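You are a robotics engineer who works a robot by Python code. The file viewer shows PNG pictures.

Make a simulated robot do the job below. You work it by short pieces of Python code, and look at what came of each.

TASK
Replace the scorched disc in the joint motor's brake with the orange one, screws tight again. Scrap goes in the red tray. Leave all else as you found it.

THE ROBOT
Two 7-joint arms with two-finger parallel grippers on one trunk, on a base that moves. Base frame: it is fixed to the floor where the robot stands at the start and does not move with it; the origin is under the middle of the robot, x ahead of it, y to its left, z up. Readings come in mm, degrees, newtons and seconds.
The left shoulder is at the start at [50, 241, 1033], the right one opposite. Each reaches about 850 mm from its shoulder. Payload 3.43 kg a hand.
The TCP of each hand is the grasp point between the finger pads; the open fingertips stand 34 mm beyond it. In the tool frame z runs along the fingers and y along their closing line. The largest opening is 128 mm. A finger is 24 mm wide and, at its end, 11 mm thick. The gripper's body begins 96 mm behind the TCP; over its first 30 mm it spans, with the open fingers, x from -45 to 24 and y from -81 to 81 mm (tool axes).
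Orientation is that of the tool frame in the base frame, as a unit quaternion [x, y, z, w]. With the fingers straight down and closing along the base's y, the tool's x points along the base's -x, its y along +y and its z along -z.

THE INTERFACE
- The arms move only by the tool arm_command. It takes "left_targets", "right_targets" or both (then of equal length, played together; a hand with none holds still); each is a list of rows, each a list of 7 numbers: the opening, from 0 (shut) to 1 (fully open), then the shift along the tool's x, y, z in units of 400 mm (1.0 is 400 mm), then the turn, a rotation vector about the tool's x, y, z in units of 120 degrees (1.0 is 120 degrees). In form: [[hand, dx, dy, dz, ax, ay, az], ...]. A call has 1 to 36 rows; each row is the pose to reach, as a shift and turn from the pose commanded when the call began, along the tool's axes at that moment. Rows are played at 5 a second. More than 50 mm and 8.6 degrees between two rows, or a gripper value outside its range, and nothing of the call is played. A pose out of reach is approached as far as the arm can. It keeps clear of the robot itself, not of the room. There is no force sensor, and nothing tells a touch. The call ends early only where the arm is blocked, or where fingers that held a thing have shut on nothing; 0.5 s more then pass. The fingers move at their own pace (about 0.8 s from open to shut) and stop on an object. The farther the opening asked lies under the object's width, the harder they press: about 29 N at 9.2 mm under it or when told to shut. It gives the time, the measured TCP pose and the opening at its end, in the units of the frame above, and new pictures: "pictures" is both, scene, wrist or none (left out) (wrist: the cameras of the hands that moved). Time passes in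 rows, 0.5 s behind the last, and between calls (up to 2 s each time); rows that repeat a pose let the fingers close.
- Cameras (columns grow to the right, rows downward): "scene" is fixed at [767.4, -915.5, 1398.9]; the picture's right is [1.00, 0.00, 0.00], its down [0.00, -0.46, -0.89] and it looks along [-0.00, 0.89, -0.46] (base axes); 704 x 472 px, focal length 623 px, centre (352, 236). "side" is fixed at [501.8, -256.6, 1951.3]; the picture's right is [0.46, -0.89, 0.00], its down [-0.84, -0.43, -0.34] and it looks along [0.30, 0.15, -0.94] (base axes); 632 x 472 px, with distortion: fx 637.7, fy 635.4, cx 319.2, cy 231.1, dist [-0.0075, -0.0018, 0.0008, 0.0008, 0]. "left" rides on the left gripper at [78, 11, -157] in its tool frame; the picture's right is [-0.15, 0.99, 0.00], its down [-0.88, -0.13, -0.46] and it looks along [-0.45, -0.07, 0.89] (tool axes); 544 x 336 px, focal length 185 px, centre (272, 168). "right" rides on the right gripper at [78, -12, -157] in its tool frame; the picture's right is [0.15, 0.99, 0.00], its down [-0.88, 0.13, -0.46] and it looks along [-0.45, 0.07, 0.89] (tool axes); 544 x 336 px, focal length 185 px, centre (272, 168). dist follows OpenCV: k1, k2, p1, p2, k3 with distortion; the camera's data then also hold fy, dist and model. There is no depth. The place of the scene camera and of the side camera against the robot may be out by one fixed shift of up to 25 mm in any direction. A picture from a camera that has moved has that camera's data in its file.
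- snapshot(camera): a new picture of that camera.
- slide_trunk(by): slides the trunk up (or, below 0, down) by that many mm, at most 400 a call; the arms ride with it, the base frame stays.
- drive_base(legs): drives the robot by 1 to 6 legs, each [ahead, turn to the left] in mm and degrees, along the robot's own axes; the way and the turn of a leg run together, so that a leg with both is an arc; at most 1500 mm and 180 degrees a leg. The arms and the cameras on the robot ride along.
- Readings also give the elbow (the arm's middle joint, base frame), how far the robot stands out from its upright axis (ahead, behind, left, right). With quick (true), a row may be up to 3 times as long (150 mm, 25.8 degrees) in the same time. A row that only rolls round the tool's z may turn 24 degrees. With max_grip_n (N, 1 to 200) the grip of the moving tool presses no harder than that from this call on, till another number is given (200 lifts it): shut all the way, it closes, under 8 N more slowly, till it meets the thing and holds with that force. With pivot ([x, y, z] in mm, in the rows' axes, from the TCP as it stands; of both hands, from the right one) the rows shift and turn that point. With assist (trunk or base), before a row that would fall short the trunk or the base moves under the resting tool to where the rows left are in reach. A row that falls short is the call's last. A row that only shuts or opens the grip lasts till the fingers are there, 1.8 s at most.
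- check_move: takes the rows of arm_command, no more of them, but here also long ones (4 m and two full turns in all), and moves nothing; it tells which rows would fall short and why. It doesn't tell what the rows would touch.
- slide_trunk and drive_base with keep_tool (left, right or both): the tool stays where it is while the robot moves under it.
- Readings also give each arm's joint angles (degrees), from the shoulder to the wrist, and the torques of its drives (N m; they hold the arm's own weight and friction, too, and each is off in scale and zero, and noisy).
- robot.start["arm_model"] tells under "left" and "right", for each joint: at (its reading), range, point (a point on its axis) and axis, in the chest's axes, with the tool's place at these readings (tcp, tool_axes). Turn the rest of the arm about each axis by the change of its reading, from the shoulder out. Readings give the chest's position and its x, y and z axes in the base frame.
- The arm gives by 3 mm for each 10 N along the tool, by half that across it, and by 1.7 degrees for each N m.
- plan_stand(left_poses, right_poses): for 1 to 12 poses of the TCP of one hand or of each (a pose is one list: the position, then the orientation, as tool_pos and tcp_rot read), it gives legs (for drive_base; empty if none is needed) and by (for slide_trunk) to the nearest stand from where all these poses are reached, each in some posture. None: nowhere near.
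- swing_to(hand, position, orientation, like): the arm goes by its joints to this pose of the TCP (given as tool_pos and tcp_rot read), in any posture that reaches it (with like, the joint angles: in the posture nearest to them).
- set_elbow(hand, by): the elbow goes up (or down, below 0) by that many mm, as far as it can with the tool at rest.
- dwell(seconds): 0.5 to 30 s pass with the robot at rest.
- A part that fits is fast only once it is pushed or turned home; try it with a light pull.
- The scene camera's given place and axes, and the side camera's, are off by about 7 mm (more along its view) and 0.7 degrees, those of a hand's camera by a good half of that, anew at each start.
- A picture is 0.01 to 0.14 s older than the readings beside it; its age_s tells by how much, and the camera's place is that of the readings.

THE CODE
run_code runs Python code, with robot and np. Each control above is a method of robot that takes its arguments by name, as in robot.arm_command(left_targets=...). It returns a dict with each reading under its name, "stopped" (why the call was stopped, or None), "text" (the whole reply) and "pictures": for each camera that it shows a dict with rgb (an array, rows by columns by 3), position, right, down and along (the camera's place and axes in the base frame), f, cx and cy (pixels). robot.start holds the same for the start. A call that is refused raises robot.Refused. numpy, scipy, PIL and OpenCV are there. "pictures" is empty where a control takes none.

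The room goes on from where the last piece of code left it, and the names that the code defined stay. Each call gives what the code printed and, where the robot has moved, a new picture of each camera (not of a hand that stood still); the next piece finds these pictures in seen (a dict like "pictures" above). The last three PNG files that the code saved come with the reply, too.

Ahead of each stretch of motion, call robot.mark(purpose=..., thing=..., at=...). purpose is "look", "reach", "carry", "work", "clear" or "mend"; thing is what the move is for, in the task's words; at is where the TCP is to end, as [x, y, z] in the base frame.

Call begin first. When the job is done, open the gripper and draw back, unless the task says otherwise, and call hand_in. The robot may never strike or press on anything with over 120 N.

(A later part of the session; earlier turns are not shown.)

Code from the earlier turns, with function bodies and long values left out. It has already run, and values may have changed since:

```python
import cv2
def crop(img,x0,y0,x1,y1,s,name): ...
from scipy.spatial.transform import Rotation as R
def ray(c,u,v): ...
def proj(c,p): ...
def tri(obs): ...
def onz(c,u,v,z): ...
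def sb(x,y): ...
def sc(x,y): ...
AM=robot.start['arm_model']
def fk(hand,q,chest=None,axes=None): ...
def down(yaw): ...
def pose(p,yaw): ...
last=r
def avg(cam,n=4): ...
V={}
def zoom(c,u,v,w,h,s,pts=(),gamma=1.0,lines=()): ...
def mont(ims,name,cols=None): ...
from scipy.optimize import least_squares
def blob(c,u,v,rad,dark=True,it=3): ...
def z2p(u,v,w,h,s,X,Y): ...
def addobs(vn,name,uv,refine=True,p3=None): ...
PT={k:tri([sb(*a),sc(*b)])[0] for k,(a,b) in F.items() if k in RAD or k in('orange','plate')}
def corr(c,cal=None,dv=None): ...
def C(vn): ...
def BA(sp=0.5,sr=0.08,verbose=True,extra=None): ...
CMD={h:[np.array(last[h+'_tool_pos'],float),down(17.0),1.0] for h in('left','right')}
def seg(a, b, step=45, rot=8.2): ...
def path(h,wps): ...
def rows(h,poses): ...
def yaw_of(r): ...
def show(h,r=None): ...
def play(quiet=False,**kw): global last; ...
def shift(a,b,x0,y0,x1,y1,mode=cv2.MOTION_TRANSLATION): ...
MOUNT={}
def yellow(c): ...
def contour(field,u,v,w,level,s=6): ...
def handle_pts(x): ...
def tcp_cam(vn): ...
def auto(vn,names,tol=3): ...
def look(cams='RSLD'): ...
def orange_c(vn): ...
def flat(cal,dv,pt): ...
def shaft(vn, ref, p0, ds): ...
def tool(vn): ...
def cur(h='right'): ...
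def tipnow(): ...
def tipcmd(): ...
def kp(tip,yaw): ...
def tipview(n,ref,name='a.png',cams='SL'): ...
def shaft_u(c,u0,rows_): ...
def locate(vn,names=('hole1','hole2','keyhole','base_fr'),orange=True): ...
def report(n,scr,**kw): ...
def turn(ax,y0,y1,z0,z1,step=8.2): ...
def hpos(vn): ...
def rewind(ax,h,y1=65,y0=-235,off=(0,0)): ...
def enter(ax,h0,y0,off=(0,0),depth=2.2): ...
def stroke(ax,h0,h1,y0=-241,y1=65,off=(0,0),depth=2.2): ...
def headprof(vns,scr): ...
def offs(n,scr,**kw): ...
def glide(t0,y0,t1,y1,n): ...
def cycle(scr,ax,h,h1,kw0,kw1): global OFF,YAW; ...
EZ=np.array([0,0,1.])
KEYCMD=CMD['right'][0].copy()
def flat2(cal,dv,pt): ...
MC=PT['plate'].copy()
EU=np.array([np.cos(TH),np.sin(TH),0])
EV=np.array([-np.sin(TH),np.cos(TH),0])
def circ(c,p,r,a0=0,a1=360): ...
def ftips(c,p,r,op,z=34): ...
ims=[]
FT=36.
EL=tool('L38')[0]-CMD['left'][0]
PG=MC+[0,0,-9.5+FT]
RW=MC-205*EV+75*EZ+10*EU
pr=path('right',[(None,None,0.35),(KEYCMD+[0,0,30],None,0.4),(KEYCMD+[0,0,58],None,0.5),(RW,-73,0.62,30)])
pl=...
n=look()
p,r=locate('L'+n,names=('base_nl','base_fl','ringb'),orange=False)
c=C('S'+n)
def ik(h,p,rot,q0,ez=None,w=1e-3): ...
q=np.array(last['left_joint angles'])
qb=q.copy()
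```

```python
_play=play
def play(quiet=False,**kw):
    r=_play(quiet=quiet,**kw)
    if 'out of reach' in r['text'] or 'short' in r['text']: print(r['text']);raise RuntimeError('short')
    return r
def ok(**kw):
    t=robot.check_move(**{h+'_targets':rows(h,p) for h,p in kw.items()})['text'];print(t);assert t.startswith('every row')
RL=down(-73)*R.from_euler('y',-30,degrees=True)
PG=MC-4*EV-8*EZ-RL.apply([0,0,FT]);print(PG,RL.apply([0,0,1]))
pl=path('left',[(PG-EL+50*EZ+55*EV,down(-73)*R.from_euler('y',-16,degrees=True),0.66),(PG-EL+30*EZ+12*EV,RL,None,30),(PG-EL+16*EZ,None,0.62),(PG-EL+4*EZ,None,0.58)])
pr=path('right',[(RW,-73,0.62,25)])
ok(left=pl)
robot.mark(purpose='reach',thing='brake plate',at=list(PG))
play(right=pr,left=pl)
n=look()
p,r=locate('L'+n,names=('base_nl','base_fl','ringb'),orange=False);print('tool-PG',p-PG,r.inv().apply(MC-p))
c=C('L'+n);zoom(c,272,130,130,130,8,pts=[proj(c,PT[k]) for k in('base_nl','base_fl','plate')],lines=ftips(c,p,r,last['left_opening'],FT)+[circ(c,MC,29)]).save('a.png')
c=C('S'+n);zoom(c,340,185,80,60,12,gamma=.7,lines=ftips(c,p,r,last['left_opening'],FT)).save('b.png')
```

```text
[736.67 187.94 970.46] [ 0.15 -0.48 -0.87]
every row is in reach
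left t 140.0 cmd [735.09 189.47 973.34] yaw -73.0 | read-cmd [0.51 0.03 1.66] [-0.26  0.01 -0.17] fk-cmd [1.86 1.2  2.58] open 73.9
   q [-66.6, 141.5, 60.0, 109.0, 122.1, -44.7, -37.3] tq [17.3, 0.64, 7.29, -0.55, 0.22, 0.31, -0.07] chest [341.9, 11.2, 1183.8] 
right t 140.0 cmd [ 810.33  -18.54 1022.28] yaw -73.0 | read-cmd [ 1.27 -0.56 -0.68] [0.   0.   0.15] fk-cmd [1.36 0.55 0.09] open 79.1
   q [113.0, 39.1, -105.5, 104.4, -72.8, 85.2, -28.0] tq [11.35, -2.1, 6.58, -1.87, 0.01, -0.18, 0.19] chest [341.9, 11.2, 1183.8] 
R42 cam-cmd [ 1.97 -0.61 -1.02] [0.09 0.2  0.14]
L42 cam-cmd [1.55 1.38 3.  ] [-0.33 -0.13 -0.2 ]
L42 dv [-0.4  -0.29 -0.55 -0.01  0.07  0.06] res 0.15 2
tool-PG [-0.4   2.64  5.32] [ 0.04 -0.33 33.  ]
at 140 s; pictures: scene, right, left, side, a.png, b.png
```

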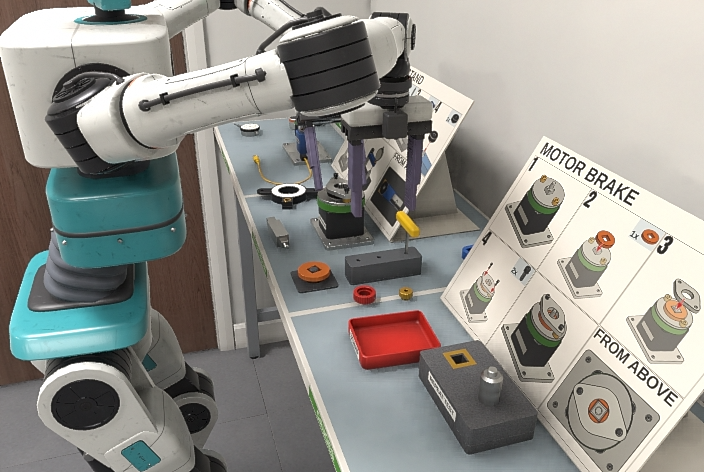

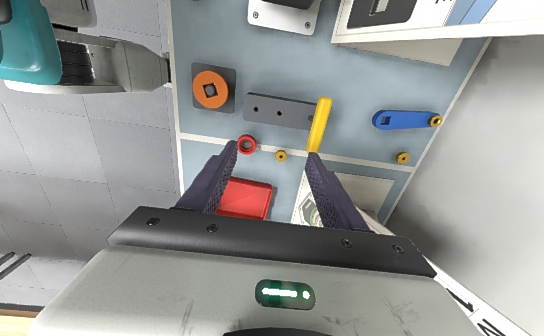

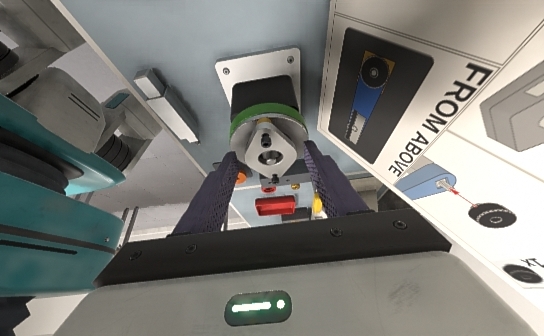

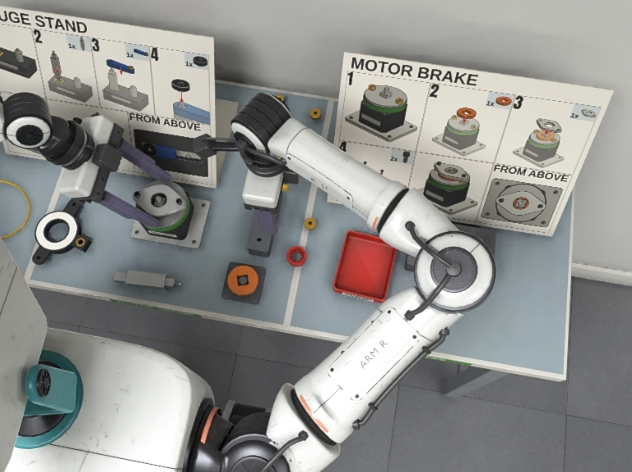

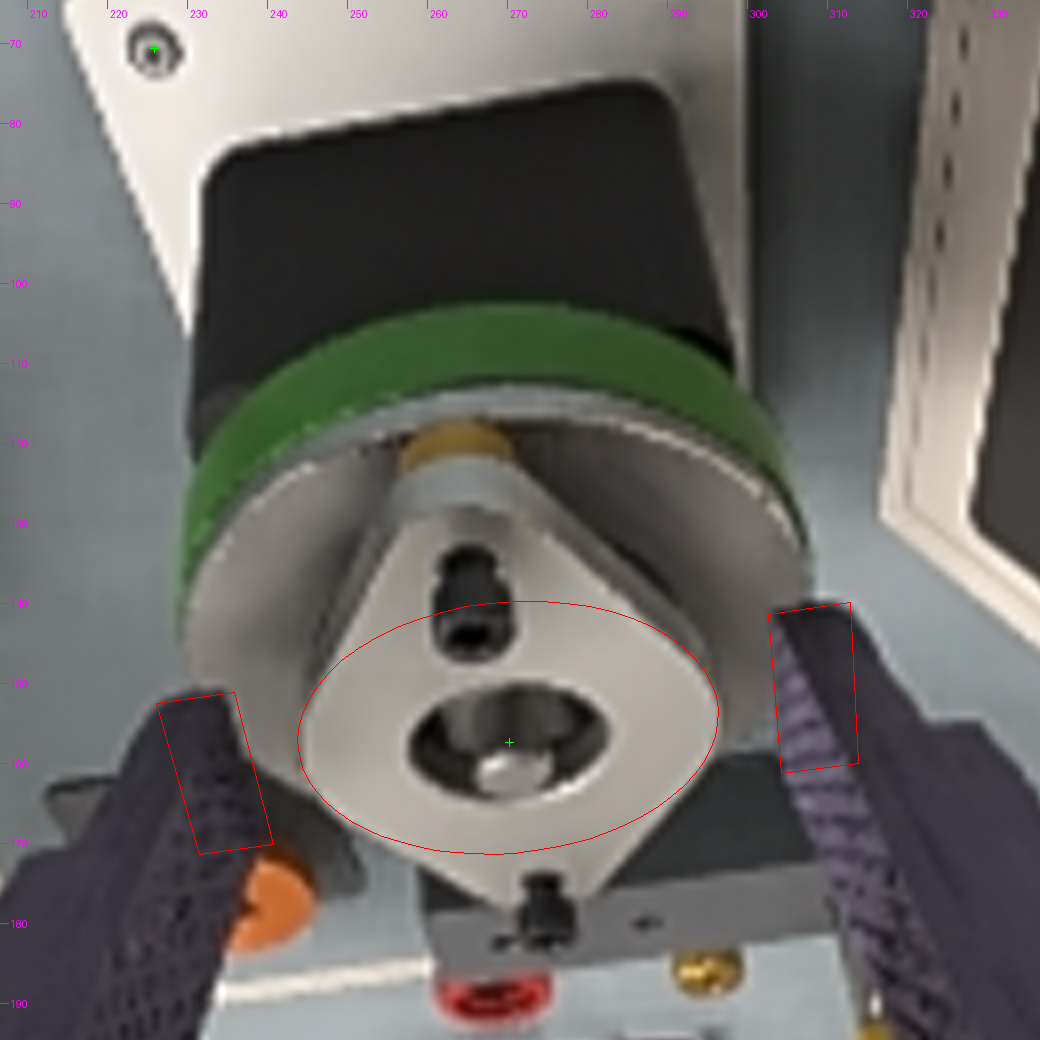

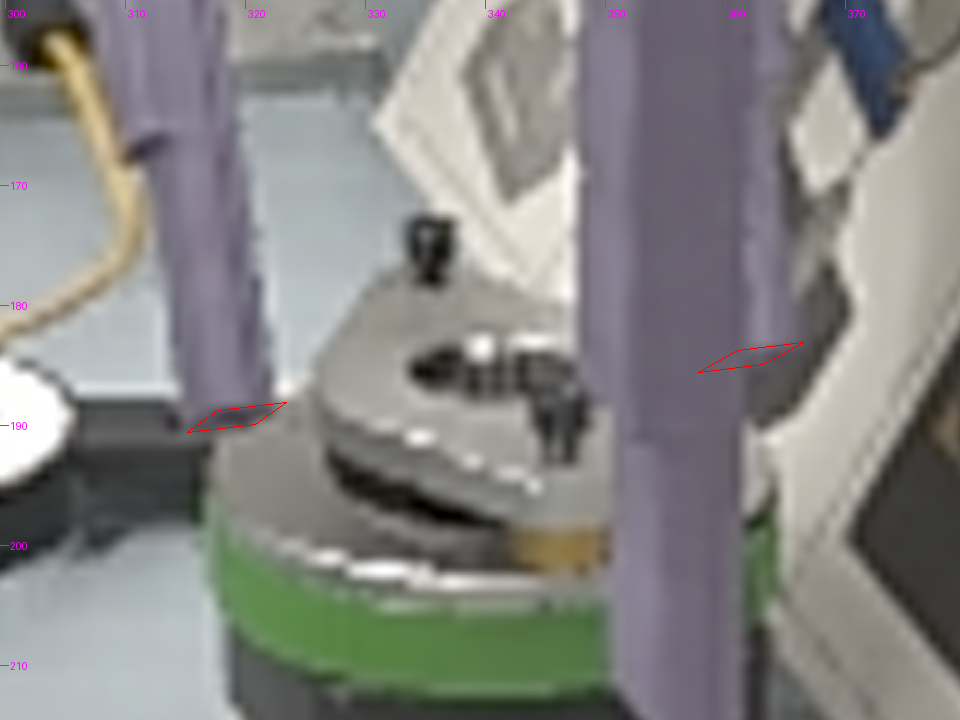

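```python
G=CMD['left'][0]+[0.1,-2.5,-5.5]
pl=path('left',[(G,None,0.52),(None,None,0.0)]);ok(left=pl)
play(left=pl)
n=look('LS');PLV='L'+n;PLCMD=G.copy()
p0,r0=locate('L'+n,names=('base_nl','base_fl'),orange=False);print('tool-PG',p0-PG)
robot.mark(purpose='carry',thing='brake plate',at=list(PG+170*EV+45*EZ))
play(left=path('left',[(G+11*EZ,None,None,3)]))
n=look('LS');p,r=locate('L'+n,names=('base_nl','base_fl'),orange=False);print('lift',p-p0)
mont([zoom(V[v],270,140,100,100,8) for v in(PLV,'L'+n)],'a.png')
zoom(V['S'+n],340,185,80,60,12,gamma=.7).save('b.png')
```

```text
every row is in reach
left t 141.4 cmd [735.19 186.97 967.84] yaw -73.0 | read-cmd [-0.09  0.23  1.86] [-0.17 -0.06 -0.14] fk-cmd [0.74 1.27 1.81] open 57.0
   q [-67.0, 141.9, 59.4, 109.4, 121.3, -43.5, -36.5] tq [16.19, 0.25, 7.34, -0.82, 0.29, 0.27, -0.13] chest [342.0, 11.3, 1183.8] 
L43 cam-cmd [0.38 0.36 3.68] [-0.33 -0.12 -0.06]
L43 dv [-0.01  0.38 -0.99  0.05  0.02  0.04] res 0.105 2
tool-PG [-1.05 -0.12 -0.07]
left t 142.5 cmd [735.19 186.97 978.84] yaw -73.0 | read-cmd [ 0.41 -1.87  1.46] [-0.15 -0.03 -0.08] fk-cmd [ 0.73 -0.69  2.52] open 57.0
   q [-65.8, 141.9, 60.2, 109.5, 122.2, -44.7, -36.2] tq [16.7, 0.96, 7.58, -1.33, 0.31, 0.35, -0.14] chest [341.9, 11.2, 1183.8] 
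L44 cam-cmd [-0.42 -1.9   3.13] [-0.39 -0.11 -0.18]
L44 dv [ 0.15  1.2  -0.42  0.09  0.01  0.06] res 0.105 2
lift [-0.57 -1.37 10.94]
at 143 s; pictures: scene, left, side, a.png, b.png
```

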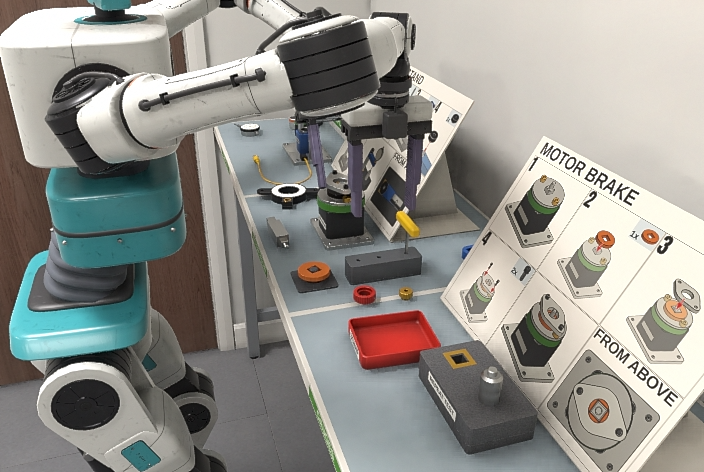

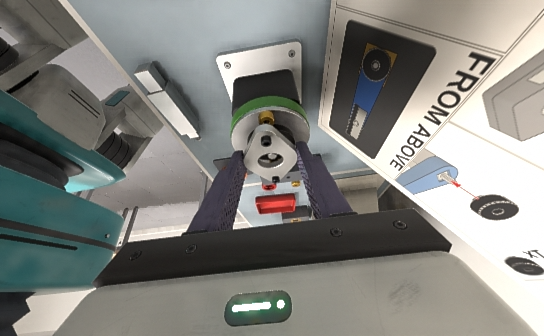

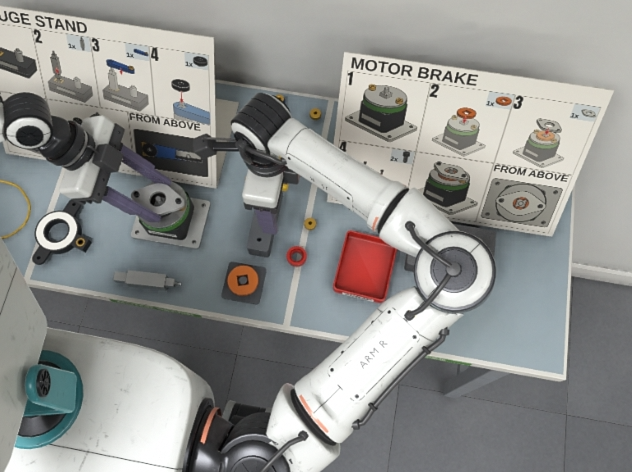

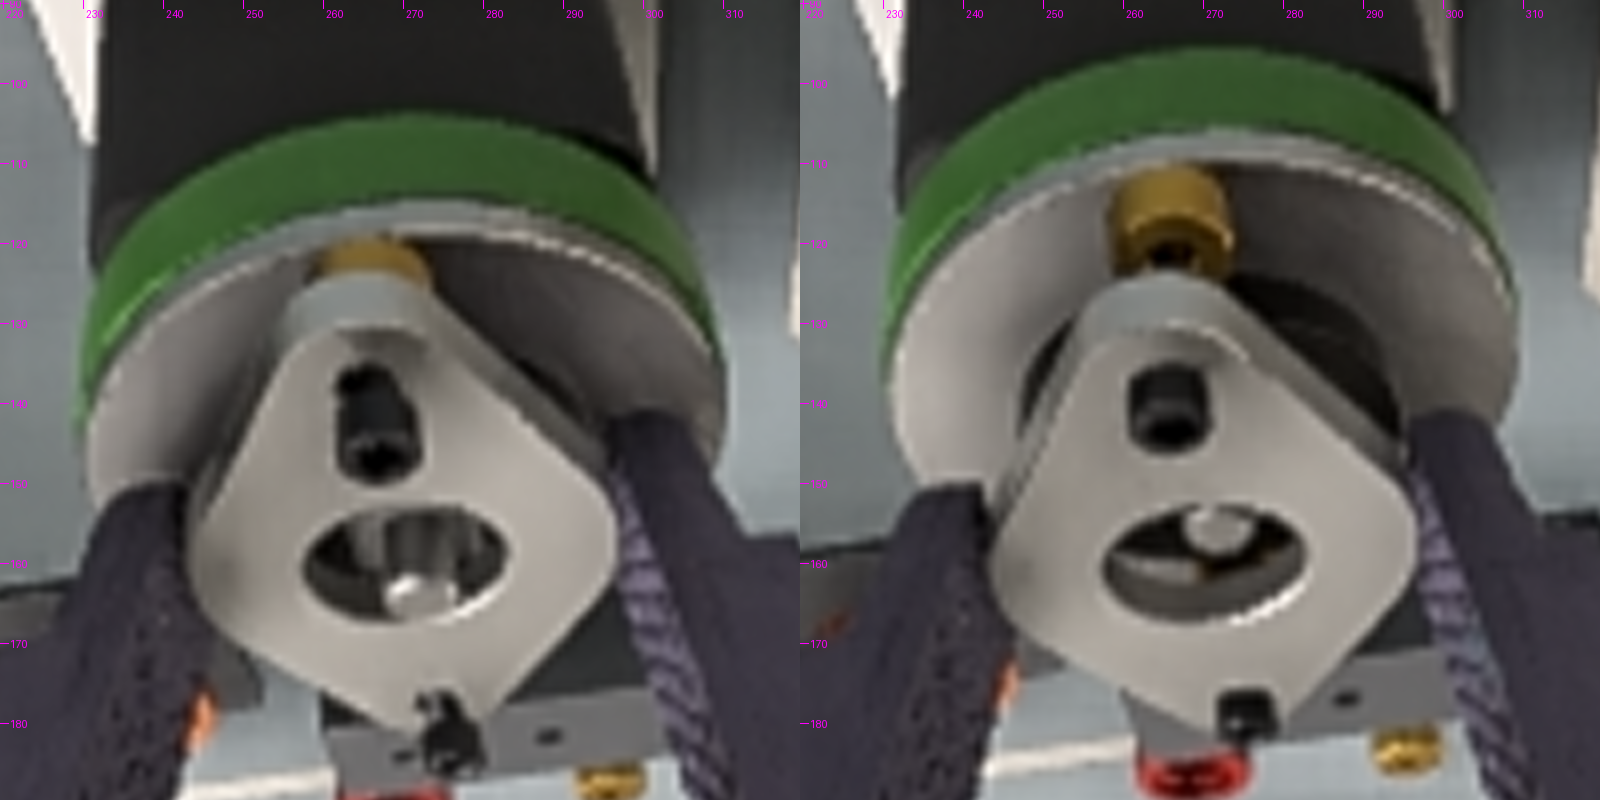

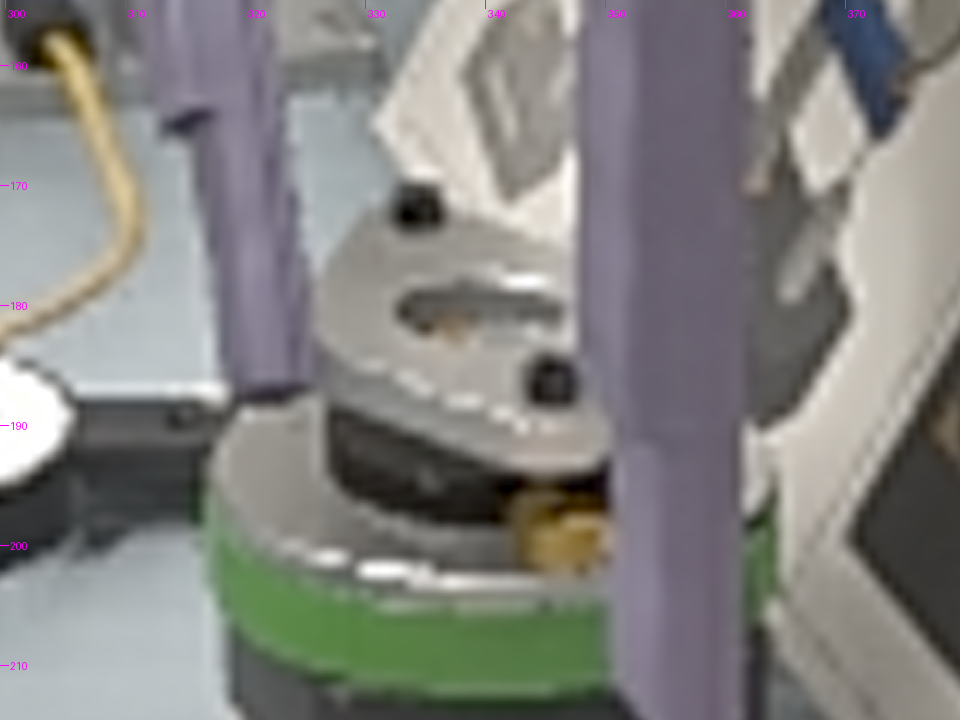

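```python
LW=G+170*EV+45*EZ
pl=path('left',[(G+30*EZ,None,None,20),(G+42*EZ+25*EV,None,None),(LW,None,None,38)])
ER=np.array([1.5,-0.6,0.2])
DG=np.array([MC[0],MC[1],932.6+FT])
pr=[tuple(CMD['right'])]*2+path('right',[(DG-ER+45*EZ-25*EV,-73,0.58,42),(DG-ER+28*EZ,None,None),(DG-ER+14*EZ,None,0.55),(DG-ER+5*EZ,None,0.55)])
ok(left=pl);ok(right=pr)
robot.mark(purpose='reach',thing='scorched disc',at=list(DG))
play(right=pr,left=pl)
n=look()
p,r=locate('R'+n,names=('base_nl','base_fl','ringb'),orange=False);print('tool-DG',p-DG,r.inv().apply(MC-p))
c=C('R'+n);zoom(c,272,140,130,130,8,gamma=.7,pts=[proj(c,PT[k]) for k in('base_nl','base_fl')],lines=ftips(c,p,r,last['right_opening'],FT)+[circ(c,MC-8*EZ,27)]).save('a.png')
c=C('S'+n);zoom(c,340,188,70,44,16,gamma=.7,lines=ftips(c,p,r,last['right_opening'],FT)+[circ(c,MC-8*EZ,27),circ(c,MC-16*EZ,27,180,270)]).save('b.png')
```

```text
every row is in reach
right hand would fall short: row 8, 9, 10 (row 8: the arm would meet the other arm; short by 20.0 mm and 0.0 degrees; the last pose is in reach with the trunk moved by -100.0 mm; with assist the robot looks for a place from which the rows are in reach)
Traceback (most recent call last):
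  File "code42", line 7, in <module>
    ok(left=pl);ok(right=pr)
                ~~^^^^^^^^^^
  File "code40", line 8, in ok
    t=robot.check_move(**{h+'_targets':rows(h,p) for h,p in kw.items()})['text'];print(t);assert t.startswith('every row')
                                                                                                 ~~~~~~~~~~~~^^^^^^^^^^^^^
AssertionError
at 143 s; pictures: scene, side
```

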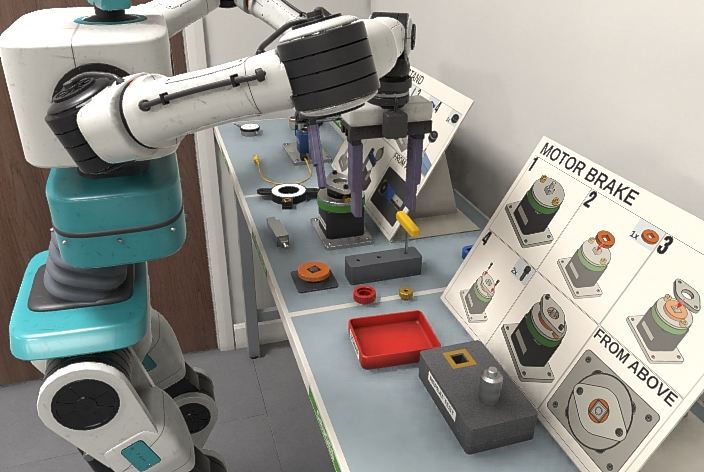

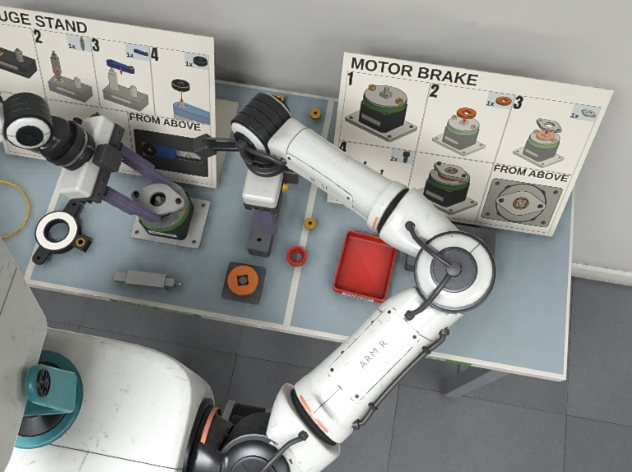

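```python
def ok(**kw):
    m=max(map(len,kw.values()))
    t=robot.check_move(**{h+'_targets':rows(h,p+[p[-1]]*(m-len(p))) for h,p in kw.items()})['text'];print(t);assert t.startswith('every row')
ok(left=pl,right=pr)
robot.mark(purpose='reach',thing='scorched disc',at=list(DG))
play(right=pr,left=pl)
n=look()
p,r=locate('R'+n,names=('base_nl','base_fl','ringb'),orange=False);print('tool-DG',p-DG,r.inv().apply(MC-p))
c=C('R'+n);zoom(c,272,140,130,130,8,gamma=.7,pts=[proj(c,PT[k]) for k in('base_nl','base_fl')],lines=ftips(c,p,r,last['right_opening'],FT)+[circ(c,MC-8*EZ,27)]).save('a.png')
c=C('S'+n);zoom(c,340,188,70,44,16,gamma=.7,lines=ftips(c,p,r,last['right_opening'],FT)+[circ(c,MC-8*EZ,27),circ(c,MC-16*EZ,27,180,270)]).save('b.png')
```

```text
every row is in reach
left t 145.0 cmd [ 685.43  349.52 1012.84] yaw -73.0 | read-cmd [-1.93  0.08 -1.44] [-0.35  0.07 -0.19] fk-cmd [-0.9   0.33  0.68] open 57.0
   q [-50.3, 118.4, 46.4, 107.8, 132.1, -61.2, -62.2] tq [14.48, 3.6, 7.1, -1.27, 0.48, 0.2, -0.12] chest [342.0, 11.3, 1183.8] 
right t 145.0 cmd [739.26 175.15 973.4 ] yaw -73.0 | read-cmd [ 2.14 -0.45 -1.6 ] [0.2  0.28 0.25] fk-cmd [ 1.89 -0.15 -1.37] open 70.3
   q [106.0, 4.3, -104.9, 86.0, -72.4, 77.9, -12.4] tq [12.73, 1.22, 6.36, -1.64, -0.03, -0.23, 0.25] chest [342.0, 11.3, 1183.8] 
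R45 cam-cmd [ 3.03 -1.03 -0.94] [0.2  0.33 0.1 ]
L45 cam-cmd [-1.4  -1.22  1.53] [-0.3   0.01 -0.03]
R45 dv [-0.6  -0.12  0.14 -0.01  0.06  0.02] res 0.075 2
tool-DG [ 0.79 -0.59  3.98] [ 0.66 -0.45 25.31]
at 145 s; pictures: scene, right, left, side, a.png, b.png
```

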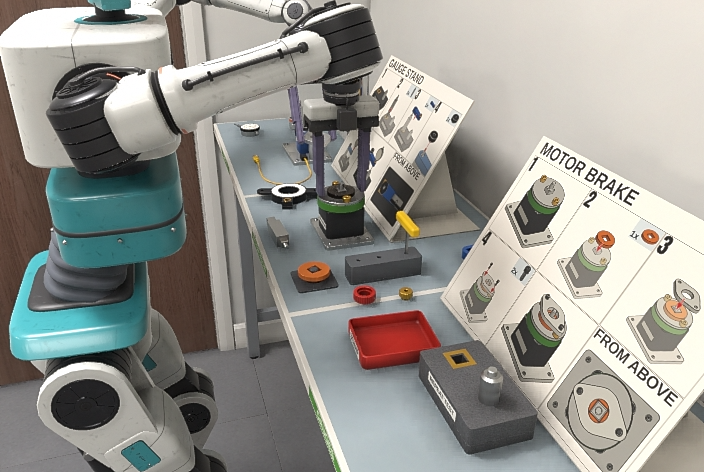

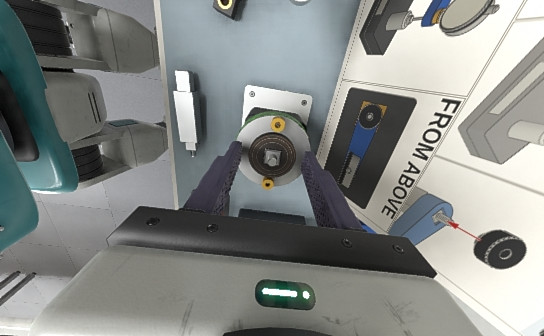

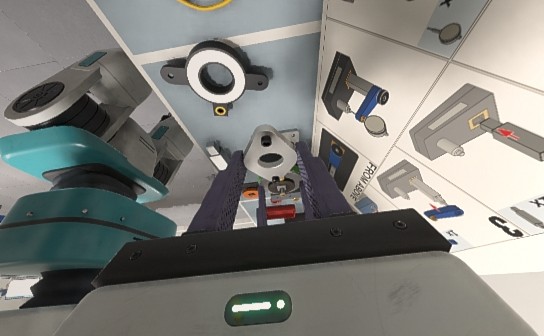

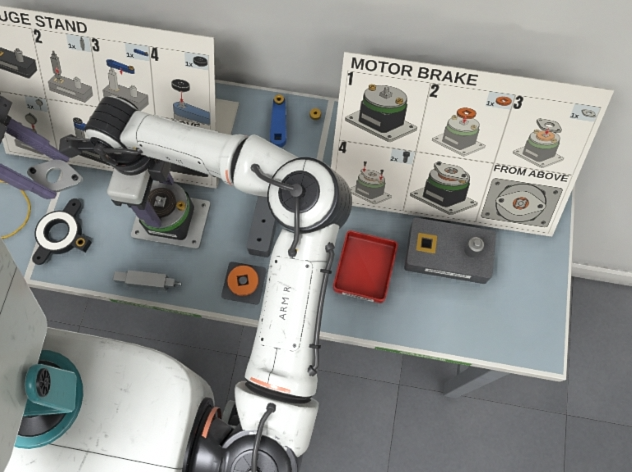

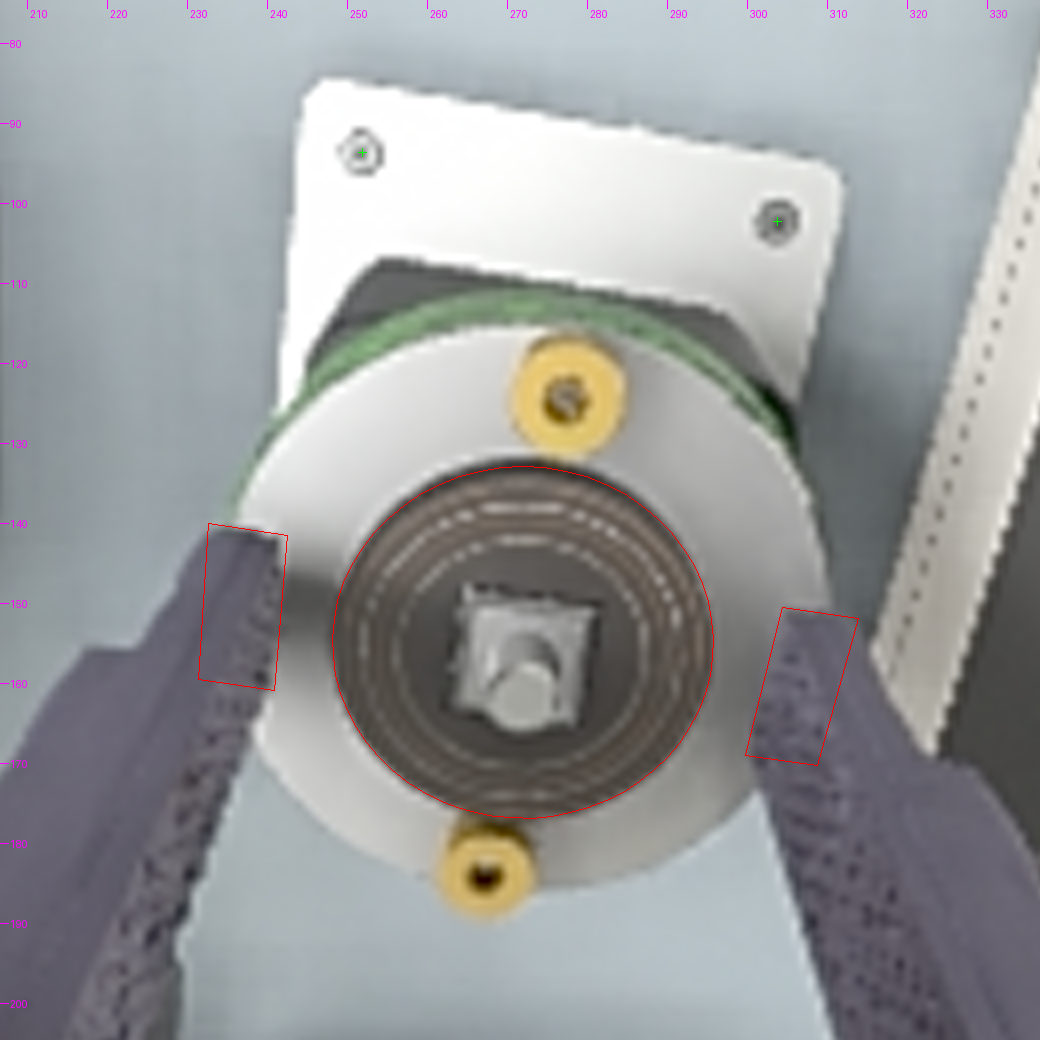

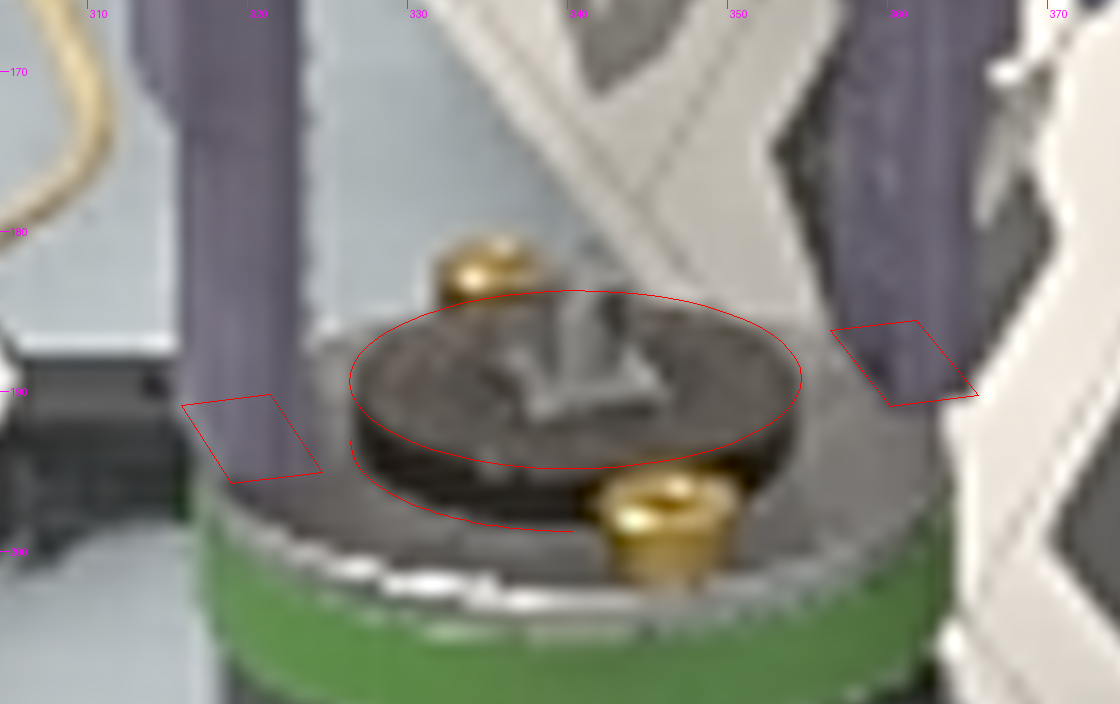

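```python
G2=CMD['right'][0]+[-0.5,0.5,-4.2]
play(right=path('right',[(G2,None,0.49),(None,None,0.0)]))
n=look('RS');DV0='R'+n
p0,r0=locate('R'+n,names=('base_nl','base_fl'),orange=False);print('tool-DG',p0-DG)
assert 50<last['right_opening']<56
robot.mark(purpose='carry',thing='scorched disc',at=[826,-186,889])
play(right=path('right',[(G2+8*EZ,None,None,4),(G2+30*EZ,None,None,12),(G2+42*EZ-50*EV,None,None,30)]))
n=look('RS');HUBV=n
p,r=locate('R'+n,names=('base_nl','base_fl'),orange=False)
c=C('R'+n);zoom(c,275,125,110,130,8,gamma=.8).save('a.png')
c=C('S'+n);zoom(c,340,188,70,44,16,gamma=.7).save('b.png')
def red(c):
    a=c.get('f32',c['rgb']).astype(np.float32);return a[...,0]-a[...,1]
for vn in('R0','D0','S0'):
    c=C(vn);k=contour(red(c),*proj(c,[826,-186,860]),60,50)[0]
    for z in(860,870):
        q=np.array([onz(c,a,b,z)[:2] for a,b in k[::5]],np.float32);print(vn,z,cv2.minAreaRect(q))
```

```text
right t 146.3 cmd [738.76 175.65 969.2 ] yaw -73.0 | read-cmd [1.24 0.25 0.6 ] [0.23 0.12 0.25] fk-cmd [1.91 0.13 0.03] open 52.8
   q [105.8, 4.1, -105.1, 86.1, -72.8, 77.6, -12.1] tq [12.27, 0.6, 6.44, -1.79, 0.05, -0.16, 0.21] chest [342.0, 11.3, 1183.8] 
R46 cam-cmd [ 1.31 -0.98  0.26] [ 0.14  0.29 -0.02]
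R46 dv [ 0.53  0.23  0.17  0.02 -0.05  0.05] res 0.09 2
tool-DG [0.03 0.43 1.04]
right t 148.0 cmd [ 753.4   127.84 1011.2 ] yaw -73.0 | read-cmd [ 2.    0.16 -2.1 ] [ 0.07  0.09 -0.01] fk-cmd [ 2.85  1.5  -0.56] open 52.8
   q [109.9, 13.3, -102.7, 92.7, -70.8, 81.4, -14.2] tq [12.47, 0.21, 6.1, -2.27, 0.13, -0.06, 0.16] chest [342.0, 11.4, 1183.8] 
R47 cam-cmd [ 1.94  0.47 -1.7 ] [0.17 0.15 0.06]
R47 dv [ 0.24  0.07  0.09  0.01 -0.03  0.02] res 0.045 2
R0 860 ((823.5569458007812, -190.6081085205078), (120.31310272216797, 103.71320343017578), 12.751355171203613)
R0 870 ((820.779052734375, -186.3649444580078), (117.48932647705078, 101.27903747558594), 12.751373291015625)
D0 860 ((822.6799926757812, -188.13980102539062), (120.9841537475586, 97.08921813964844), 12.791163444519043)
D0 870 ((819.6911010742188, -188.78915405273438), (119.88815307617188, 96.20974731445312), 12.791170120239258)
S0 860 ((823.0468139648438, -185.8899383544922), (122.66119384765625, 120.89057159423828), 12.756158828735352)
S0 870 ((821.93896484375, -199.355224609375), (120.42543029785156, 118.68714904785156), 12.75609302520752)
at 148 s; pictures: scene, right, side, a.png, b.png
```

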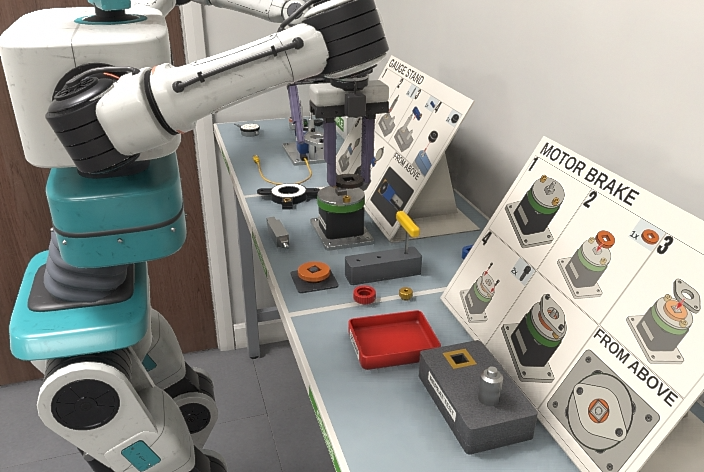

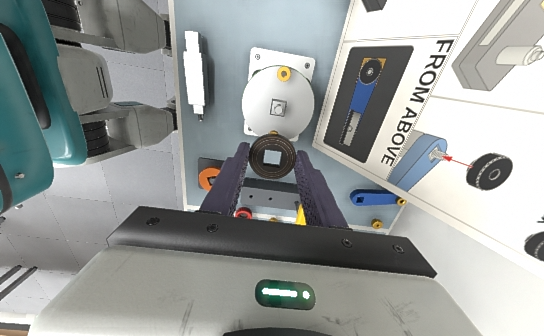

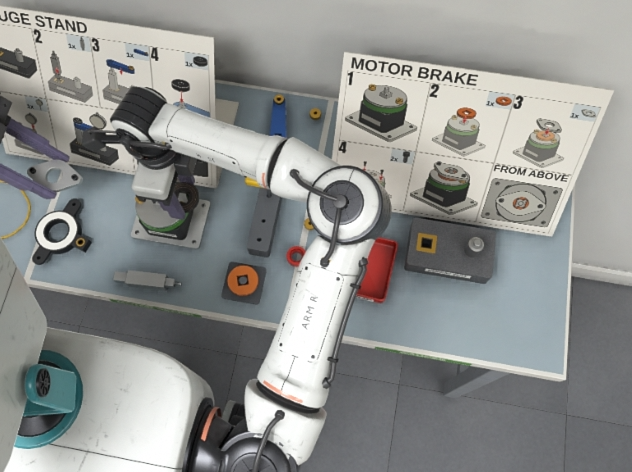

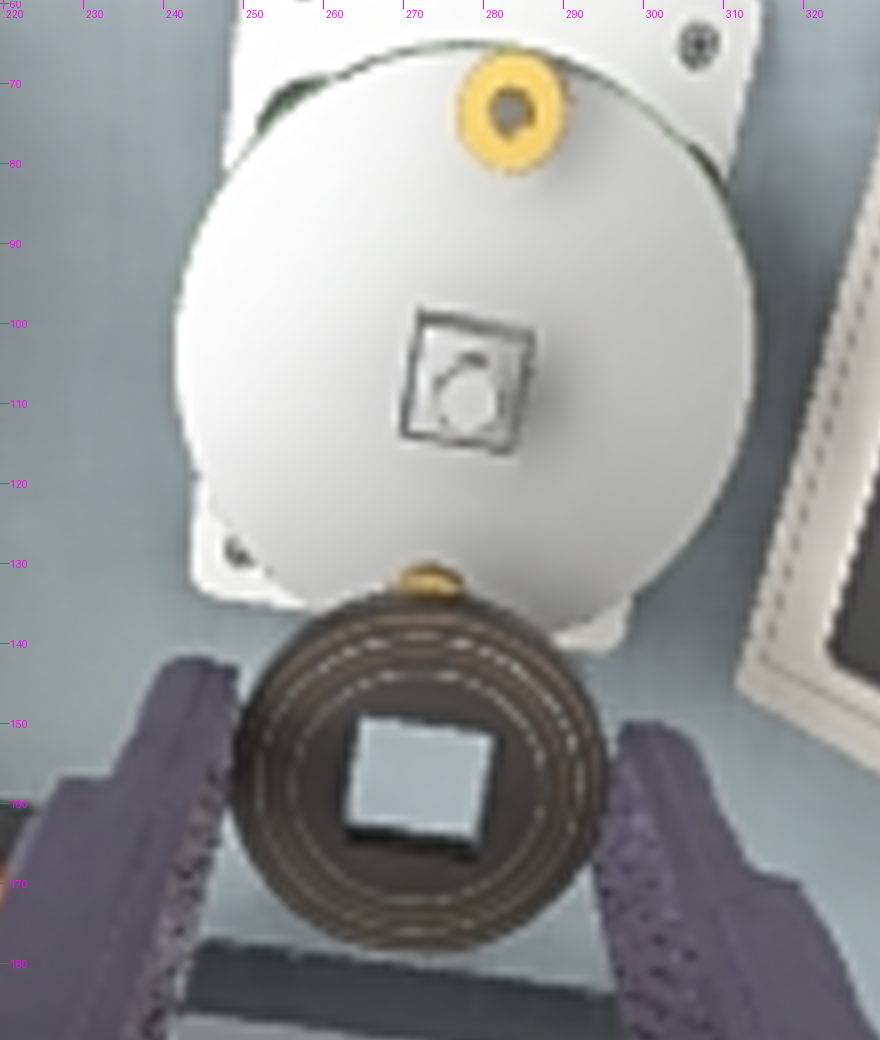

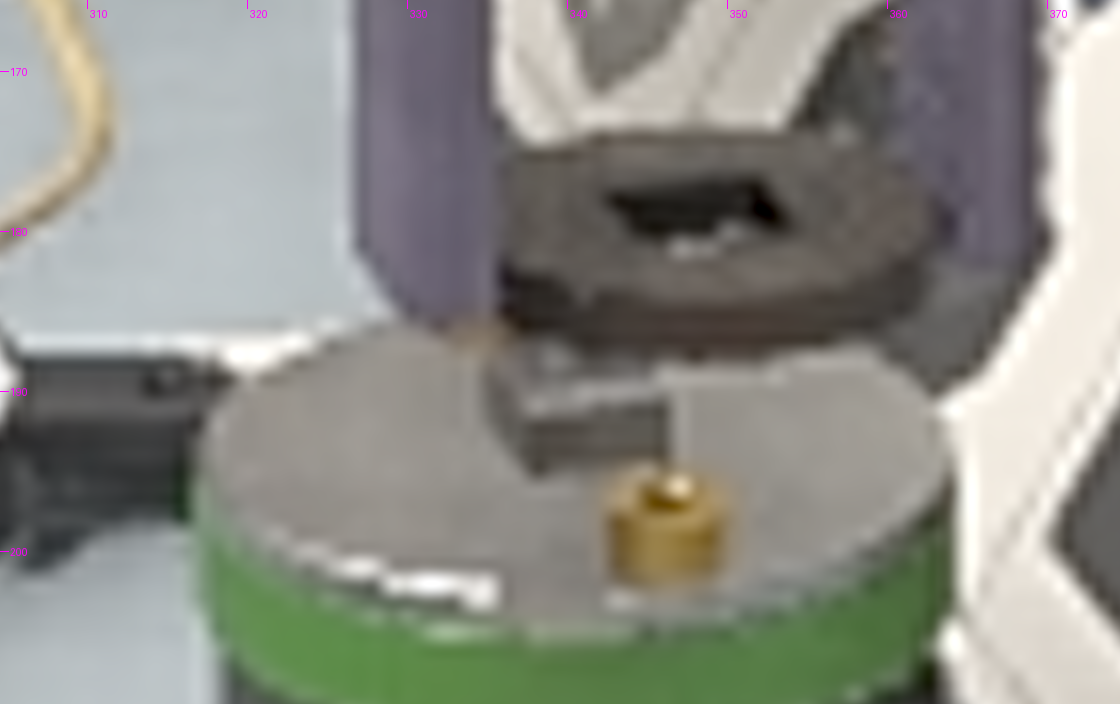

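```python
print(tri([(C('S0'),*sb(848,490)[1:]),(C('D0'),*sc(638,228)[1:]),(C('R0'),*z2p(300,110,180,140,8,725,902)),(C('R3'),*z2p(230,85,140,170,7,827,520))]))
TR=np.array([820,-188,889.])-ER
pr=path('right',[([792,-60,1000],-75,None,48),([813,-160,955],-77,None,45),(TR+35*EZ,None,None,45),(TR+10*EZ,None,None),(TR,None,None,5)])
ok(right=pr)
play(right=pr)
n=look('RS');c=C('S'+n);zoom(c,395,325,110,90,9,gamma=.8).save('a.png')
mont([zoom(V['R47'],272,155,110,110,7),zoom(V['R'+n],272,155,110,110,7)],'b.png')
def square(q):
    q=q[:,:2];c0=q.mean(0);z=((q-c0)@[1,1j]);a0=np.degrees(np.angle((z**4).sum()))/4+45
    def f(x):
        w=((q-x[:2])@[1,1j])*np.exp(-1j*np.radians(x[2]));m=np.maximum(abs(w.real),abs(w.imag));return (m-x[3])*(np.minimum(abs(w.real),abs(w.imag))<7)
    s=least_squares(f,[*c0,a0,9],loss='soft_l1',f_scale=.3);x=s.x.copy();x[2]%=90;return x
def orange_sq(vn,P0=None,w=32):
    P0=PT['orange'] if P0 is None else P0
    c=C(vn);ks=contour(yellow(c),*proj(c,P0),w,75);q=np.array([onz(c,a,b,P0[2]) for a,b in ks[1]]);return square(q)
for vn in('R0','R1','R2','R5','R9','R40','R42','D0'): print(vn,orange_sq(vn))
c=C('R47');p,r=tool('R47');zt=p[2]-30.3;ks=contour(c['f32'].mean(2),272,157,13,120)
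print('old disc hole',square(np.array([onz(c,a,b,zt-4) for a,b in ks[0]])),yaw_of(r))
q=np.array([onz(c,*z2p(275,125,110,130,8,*xy),938) for xy in((419,313),(533,331),(513,451),(402,434))]);print(q.mean(0),[(np.degrees(np.arctan2(*(q[(i+1)%4]-q[i])[[1,0]]))%90,np.linalg.norm(q[(i+1)%4]-q[i])) for i in range(4)])
```

```text
(array([835.32, 131.66, 849.77]), [2.1, 0.4, 1.1, 2.0])
every row is in reach
right t 150.7 cmd [ 818.5 -187.4  888.8] yaw -77.0 | read-cmd [ 1.2 -0.8  0.8] [-0.25  0.05  0.07] fk-cmd [ 1.97 -1.13  0.81] open 52.8
   q [104.6, 67.6, -118.7, 114.1, -91.2, 74.1, -40.8] tq [6.9, -2.4, 5.84, 0.06, -0.07, -0.35, 0.18] chest [341.9, 11.3, 1184.4] 
R48 cam-cmd [ 1.9  -2.33  0.73] [-0.13  0.08  0.06]
R0 [696.59  -6.74  36.4    8.79]
R1 [696.76  -6.67  37.     9.03]
R2 [696.61  -6.85  36.28   9.17]
R5 [696.43  -6.54  37.24   8.81]
R9 [696.78  -6.77  37.44   8.97]
R40 [696.67  -6.78  36.19   9.14]
R42 [697.69  -6.23  38.62   9.13]
D0 [696.45  -6.84  37.04   8.7 ]
old disc hole [755.5  127.78  17.06   8.4 ] -72.91441540011776
[740.92 174.68 938.  ] [(np.float64(17.397668977963438), np.float64(17.105543319986353)), (np.float64(17.891458653765838), np.float64(17.663429463933607)), (np.float64(17.355802172567564), np.float64(17.241159706044886)), (np.float64(17.451602042181193), np.float64(17.65018296910599))]
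at 151 s; pictures: scene, right, side, a.png, b.png
```

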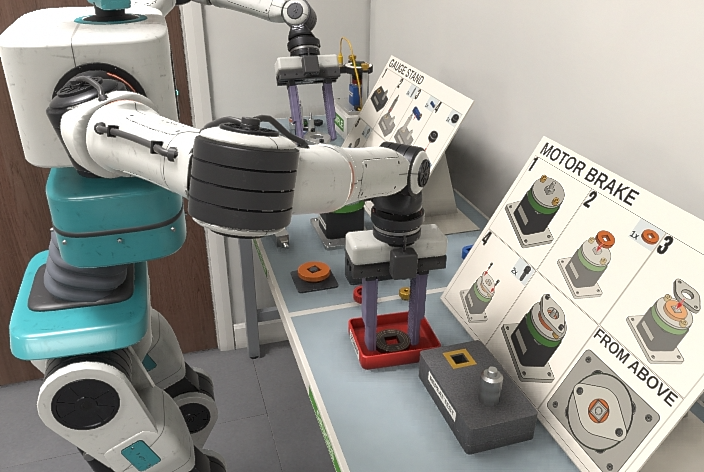

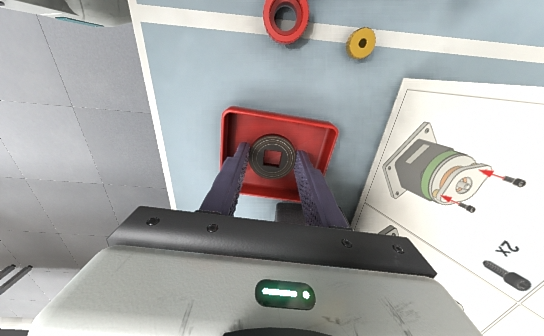

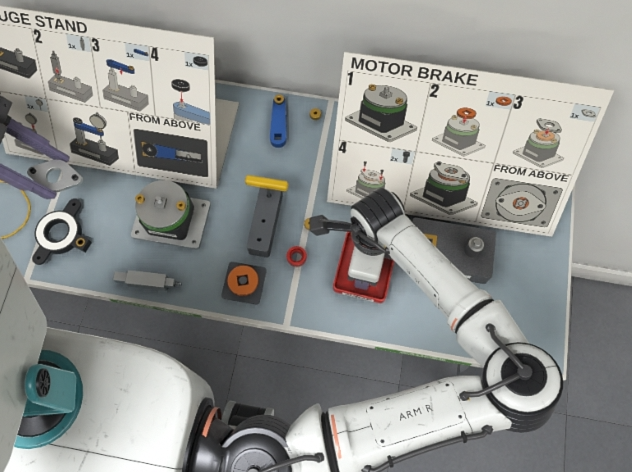

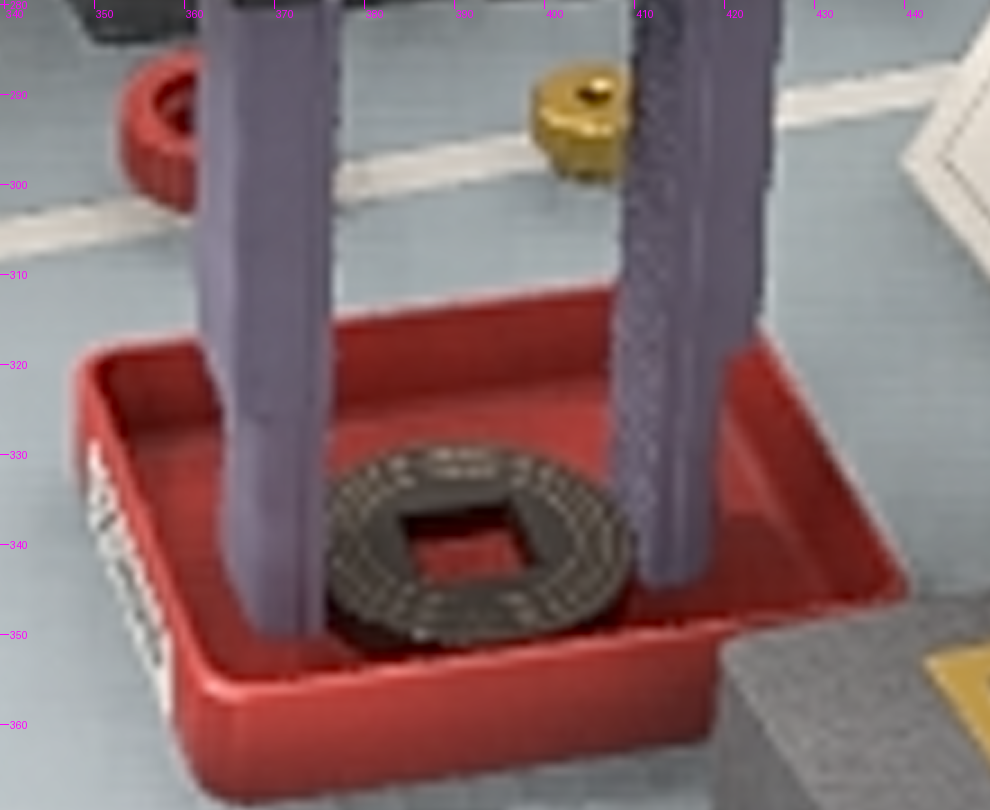

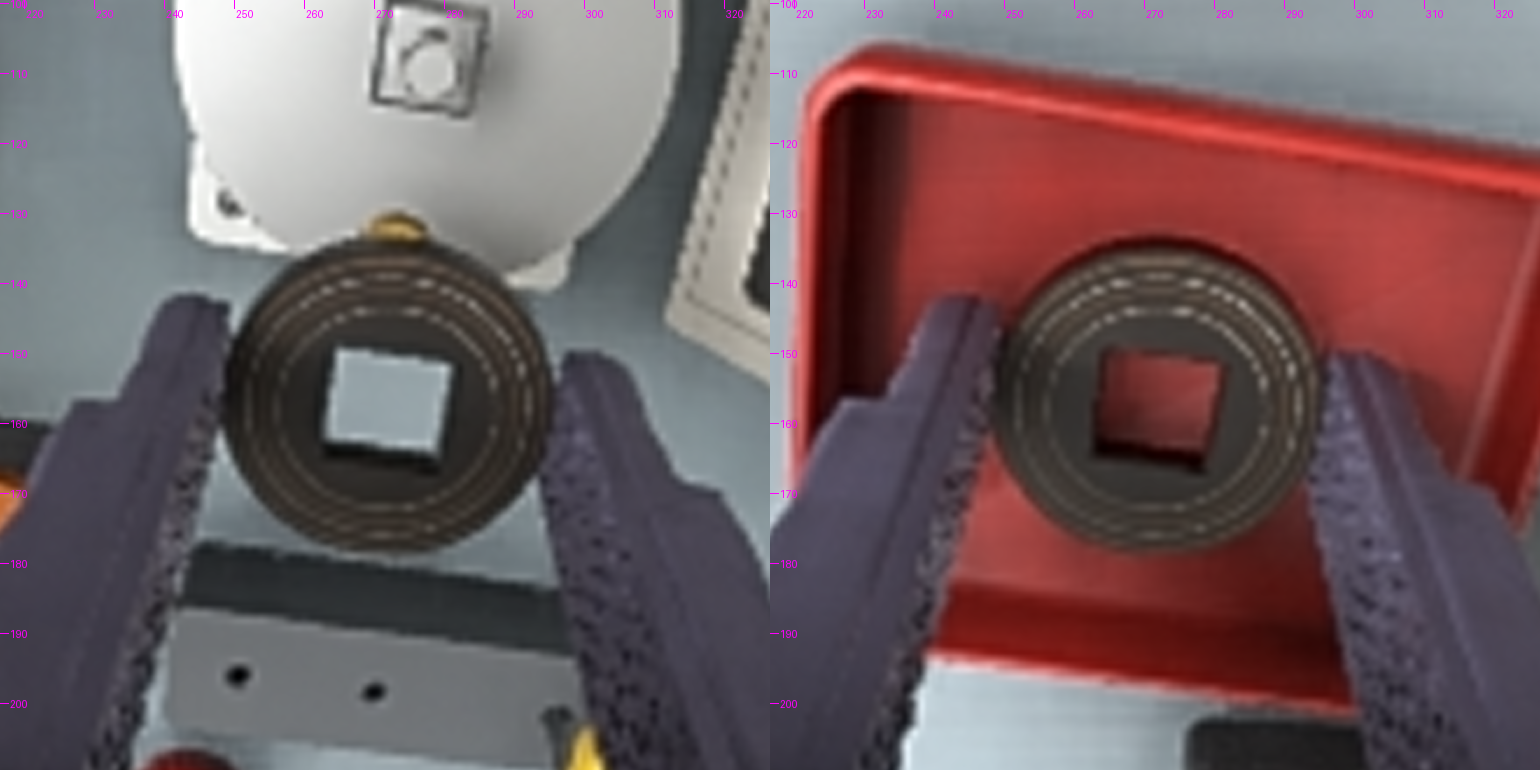

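```python
OG=np.array([696.65,-6.75,862.6+FT])
robot.mark(purpose='clear',thing='scorched disc',at=list(TR+45*EZ))
pr=path('right',[(None,None,0.5),(TR+18*EZ,None,0.52),(TR+48*EZ+[-4,5,0],None,0.52)])
pr2=seg(pr[-1],(OG-ER+45*EZ+[12,-18,0],down(-53.2),0.52))
pr2+=seg(pr2[-1],(OG-ER+20*EZ,down(-53.2),0.52))+[(OG-ER+5*EZ,down(-53.2),0.52)]
ok(right=pr+pr2)
play(right=pr,quiet=True)
robot.mark(purpose='reach',thing='orange disc',at=list(OG))
play(right=pr2)
n=look('RS')
def orange_c(vn):
    c=C(vn);x=orange_sq(vn);return proj(c,[x[0],x[1],PT['orange'][2]])
p,r=locate('R'+n,names=('base_nr',));print('tool-OG',p-OG,r.inv().apply(PT['orange']-p),orange_sq('R'+n),yaw_of(r))
c=C('S'+n);zoom(c,313,268,70,44,16,gamma=.7,lines=ftips(c,p,r,last['right_opening'],FT)).save('b.png')
```

```text
every row is in reach
right t 154.0 cmd [695.15  -6.15 903.4 ] yaw -53.2 | read-cmd [ 1.75  0.35 -2.9 ] [ 0.05  0.36 -0.19] fk-cmd [ 1.02 -0.69 -1.81] open 66.7
   q [102.2, 35.6, -112.3, 125.9, -90.5, 71.8, -21.2] tq [9.93, -0.68, 5.67, 0.1, -0.04, -0.25, 0.18] chest [340.2, 10.8, 1182.4] 
R49 cam-cmd [ 2.91 -0.91 -1.02] [ 0.18  0.36 -0.19]
R49 dv [-0.75 -0.05 -1.54 -0.02  0.09  0.02] res 0.075 2
tool-OG [ 0.44 -0.4   2.17] [ 0.49  0.06 31.7 ] [696.58  -6.71  36.39   9.95] -53.374519288278755
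at 154 s; pictures: scene, right, side, b.png
```

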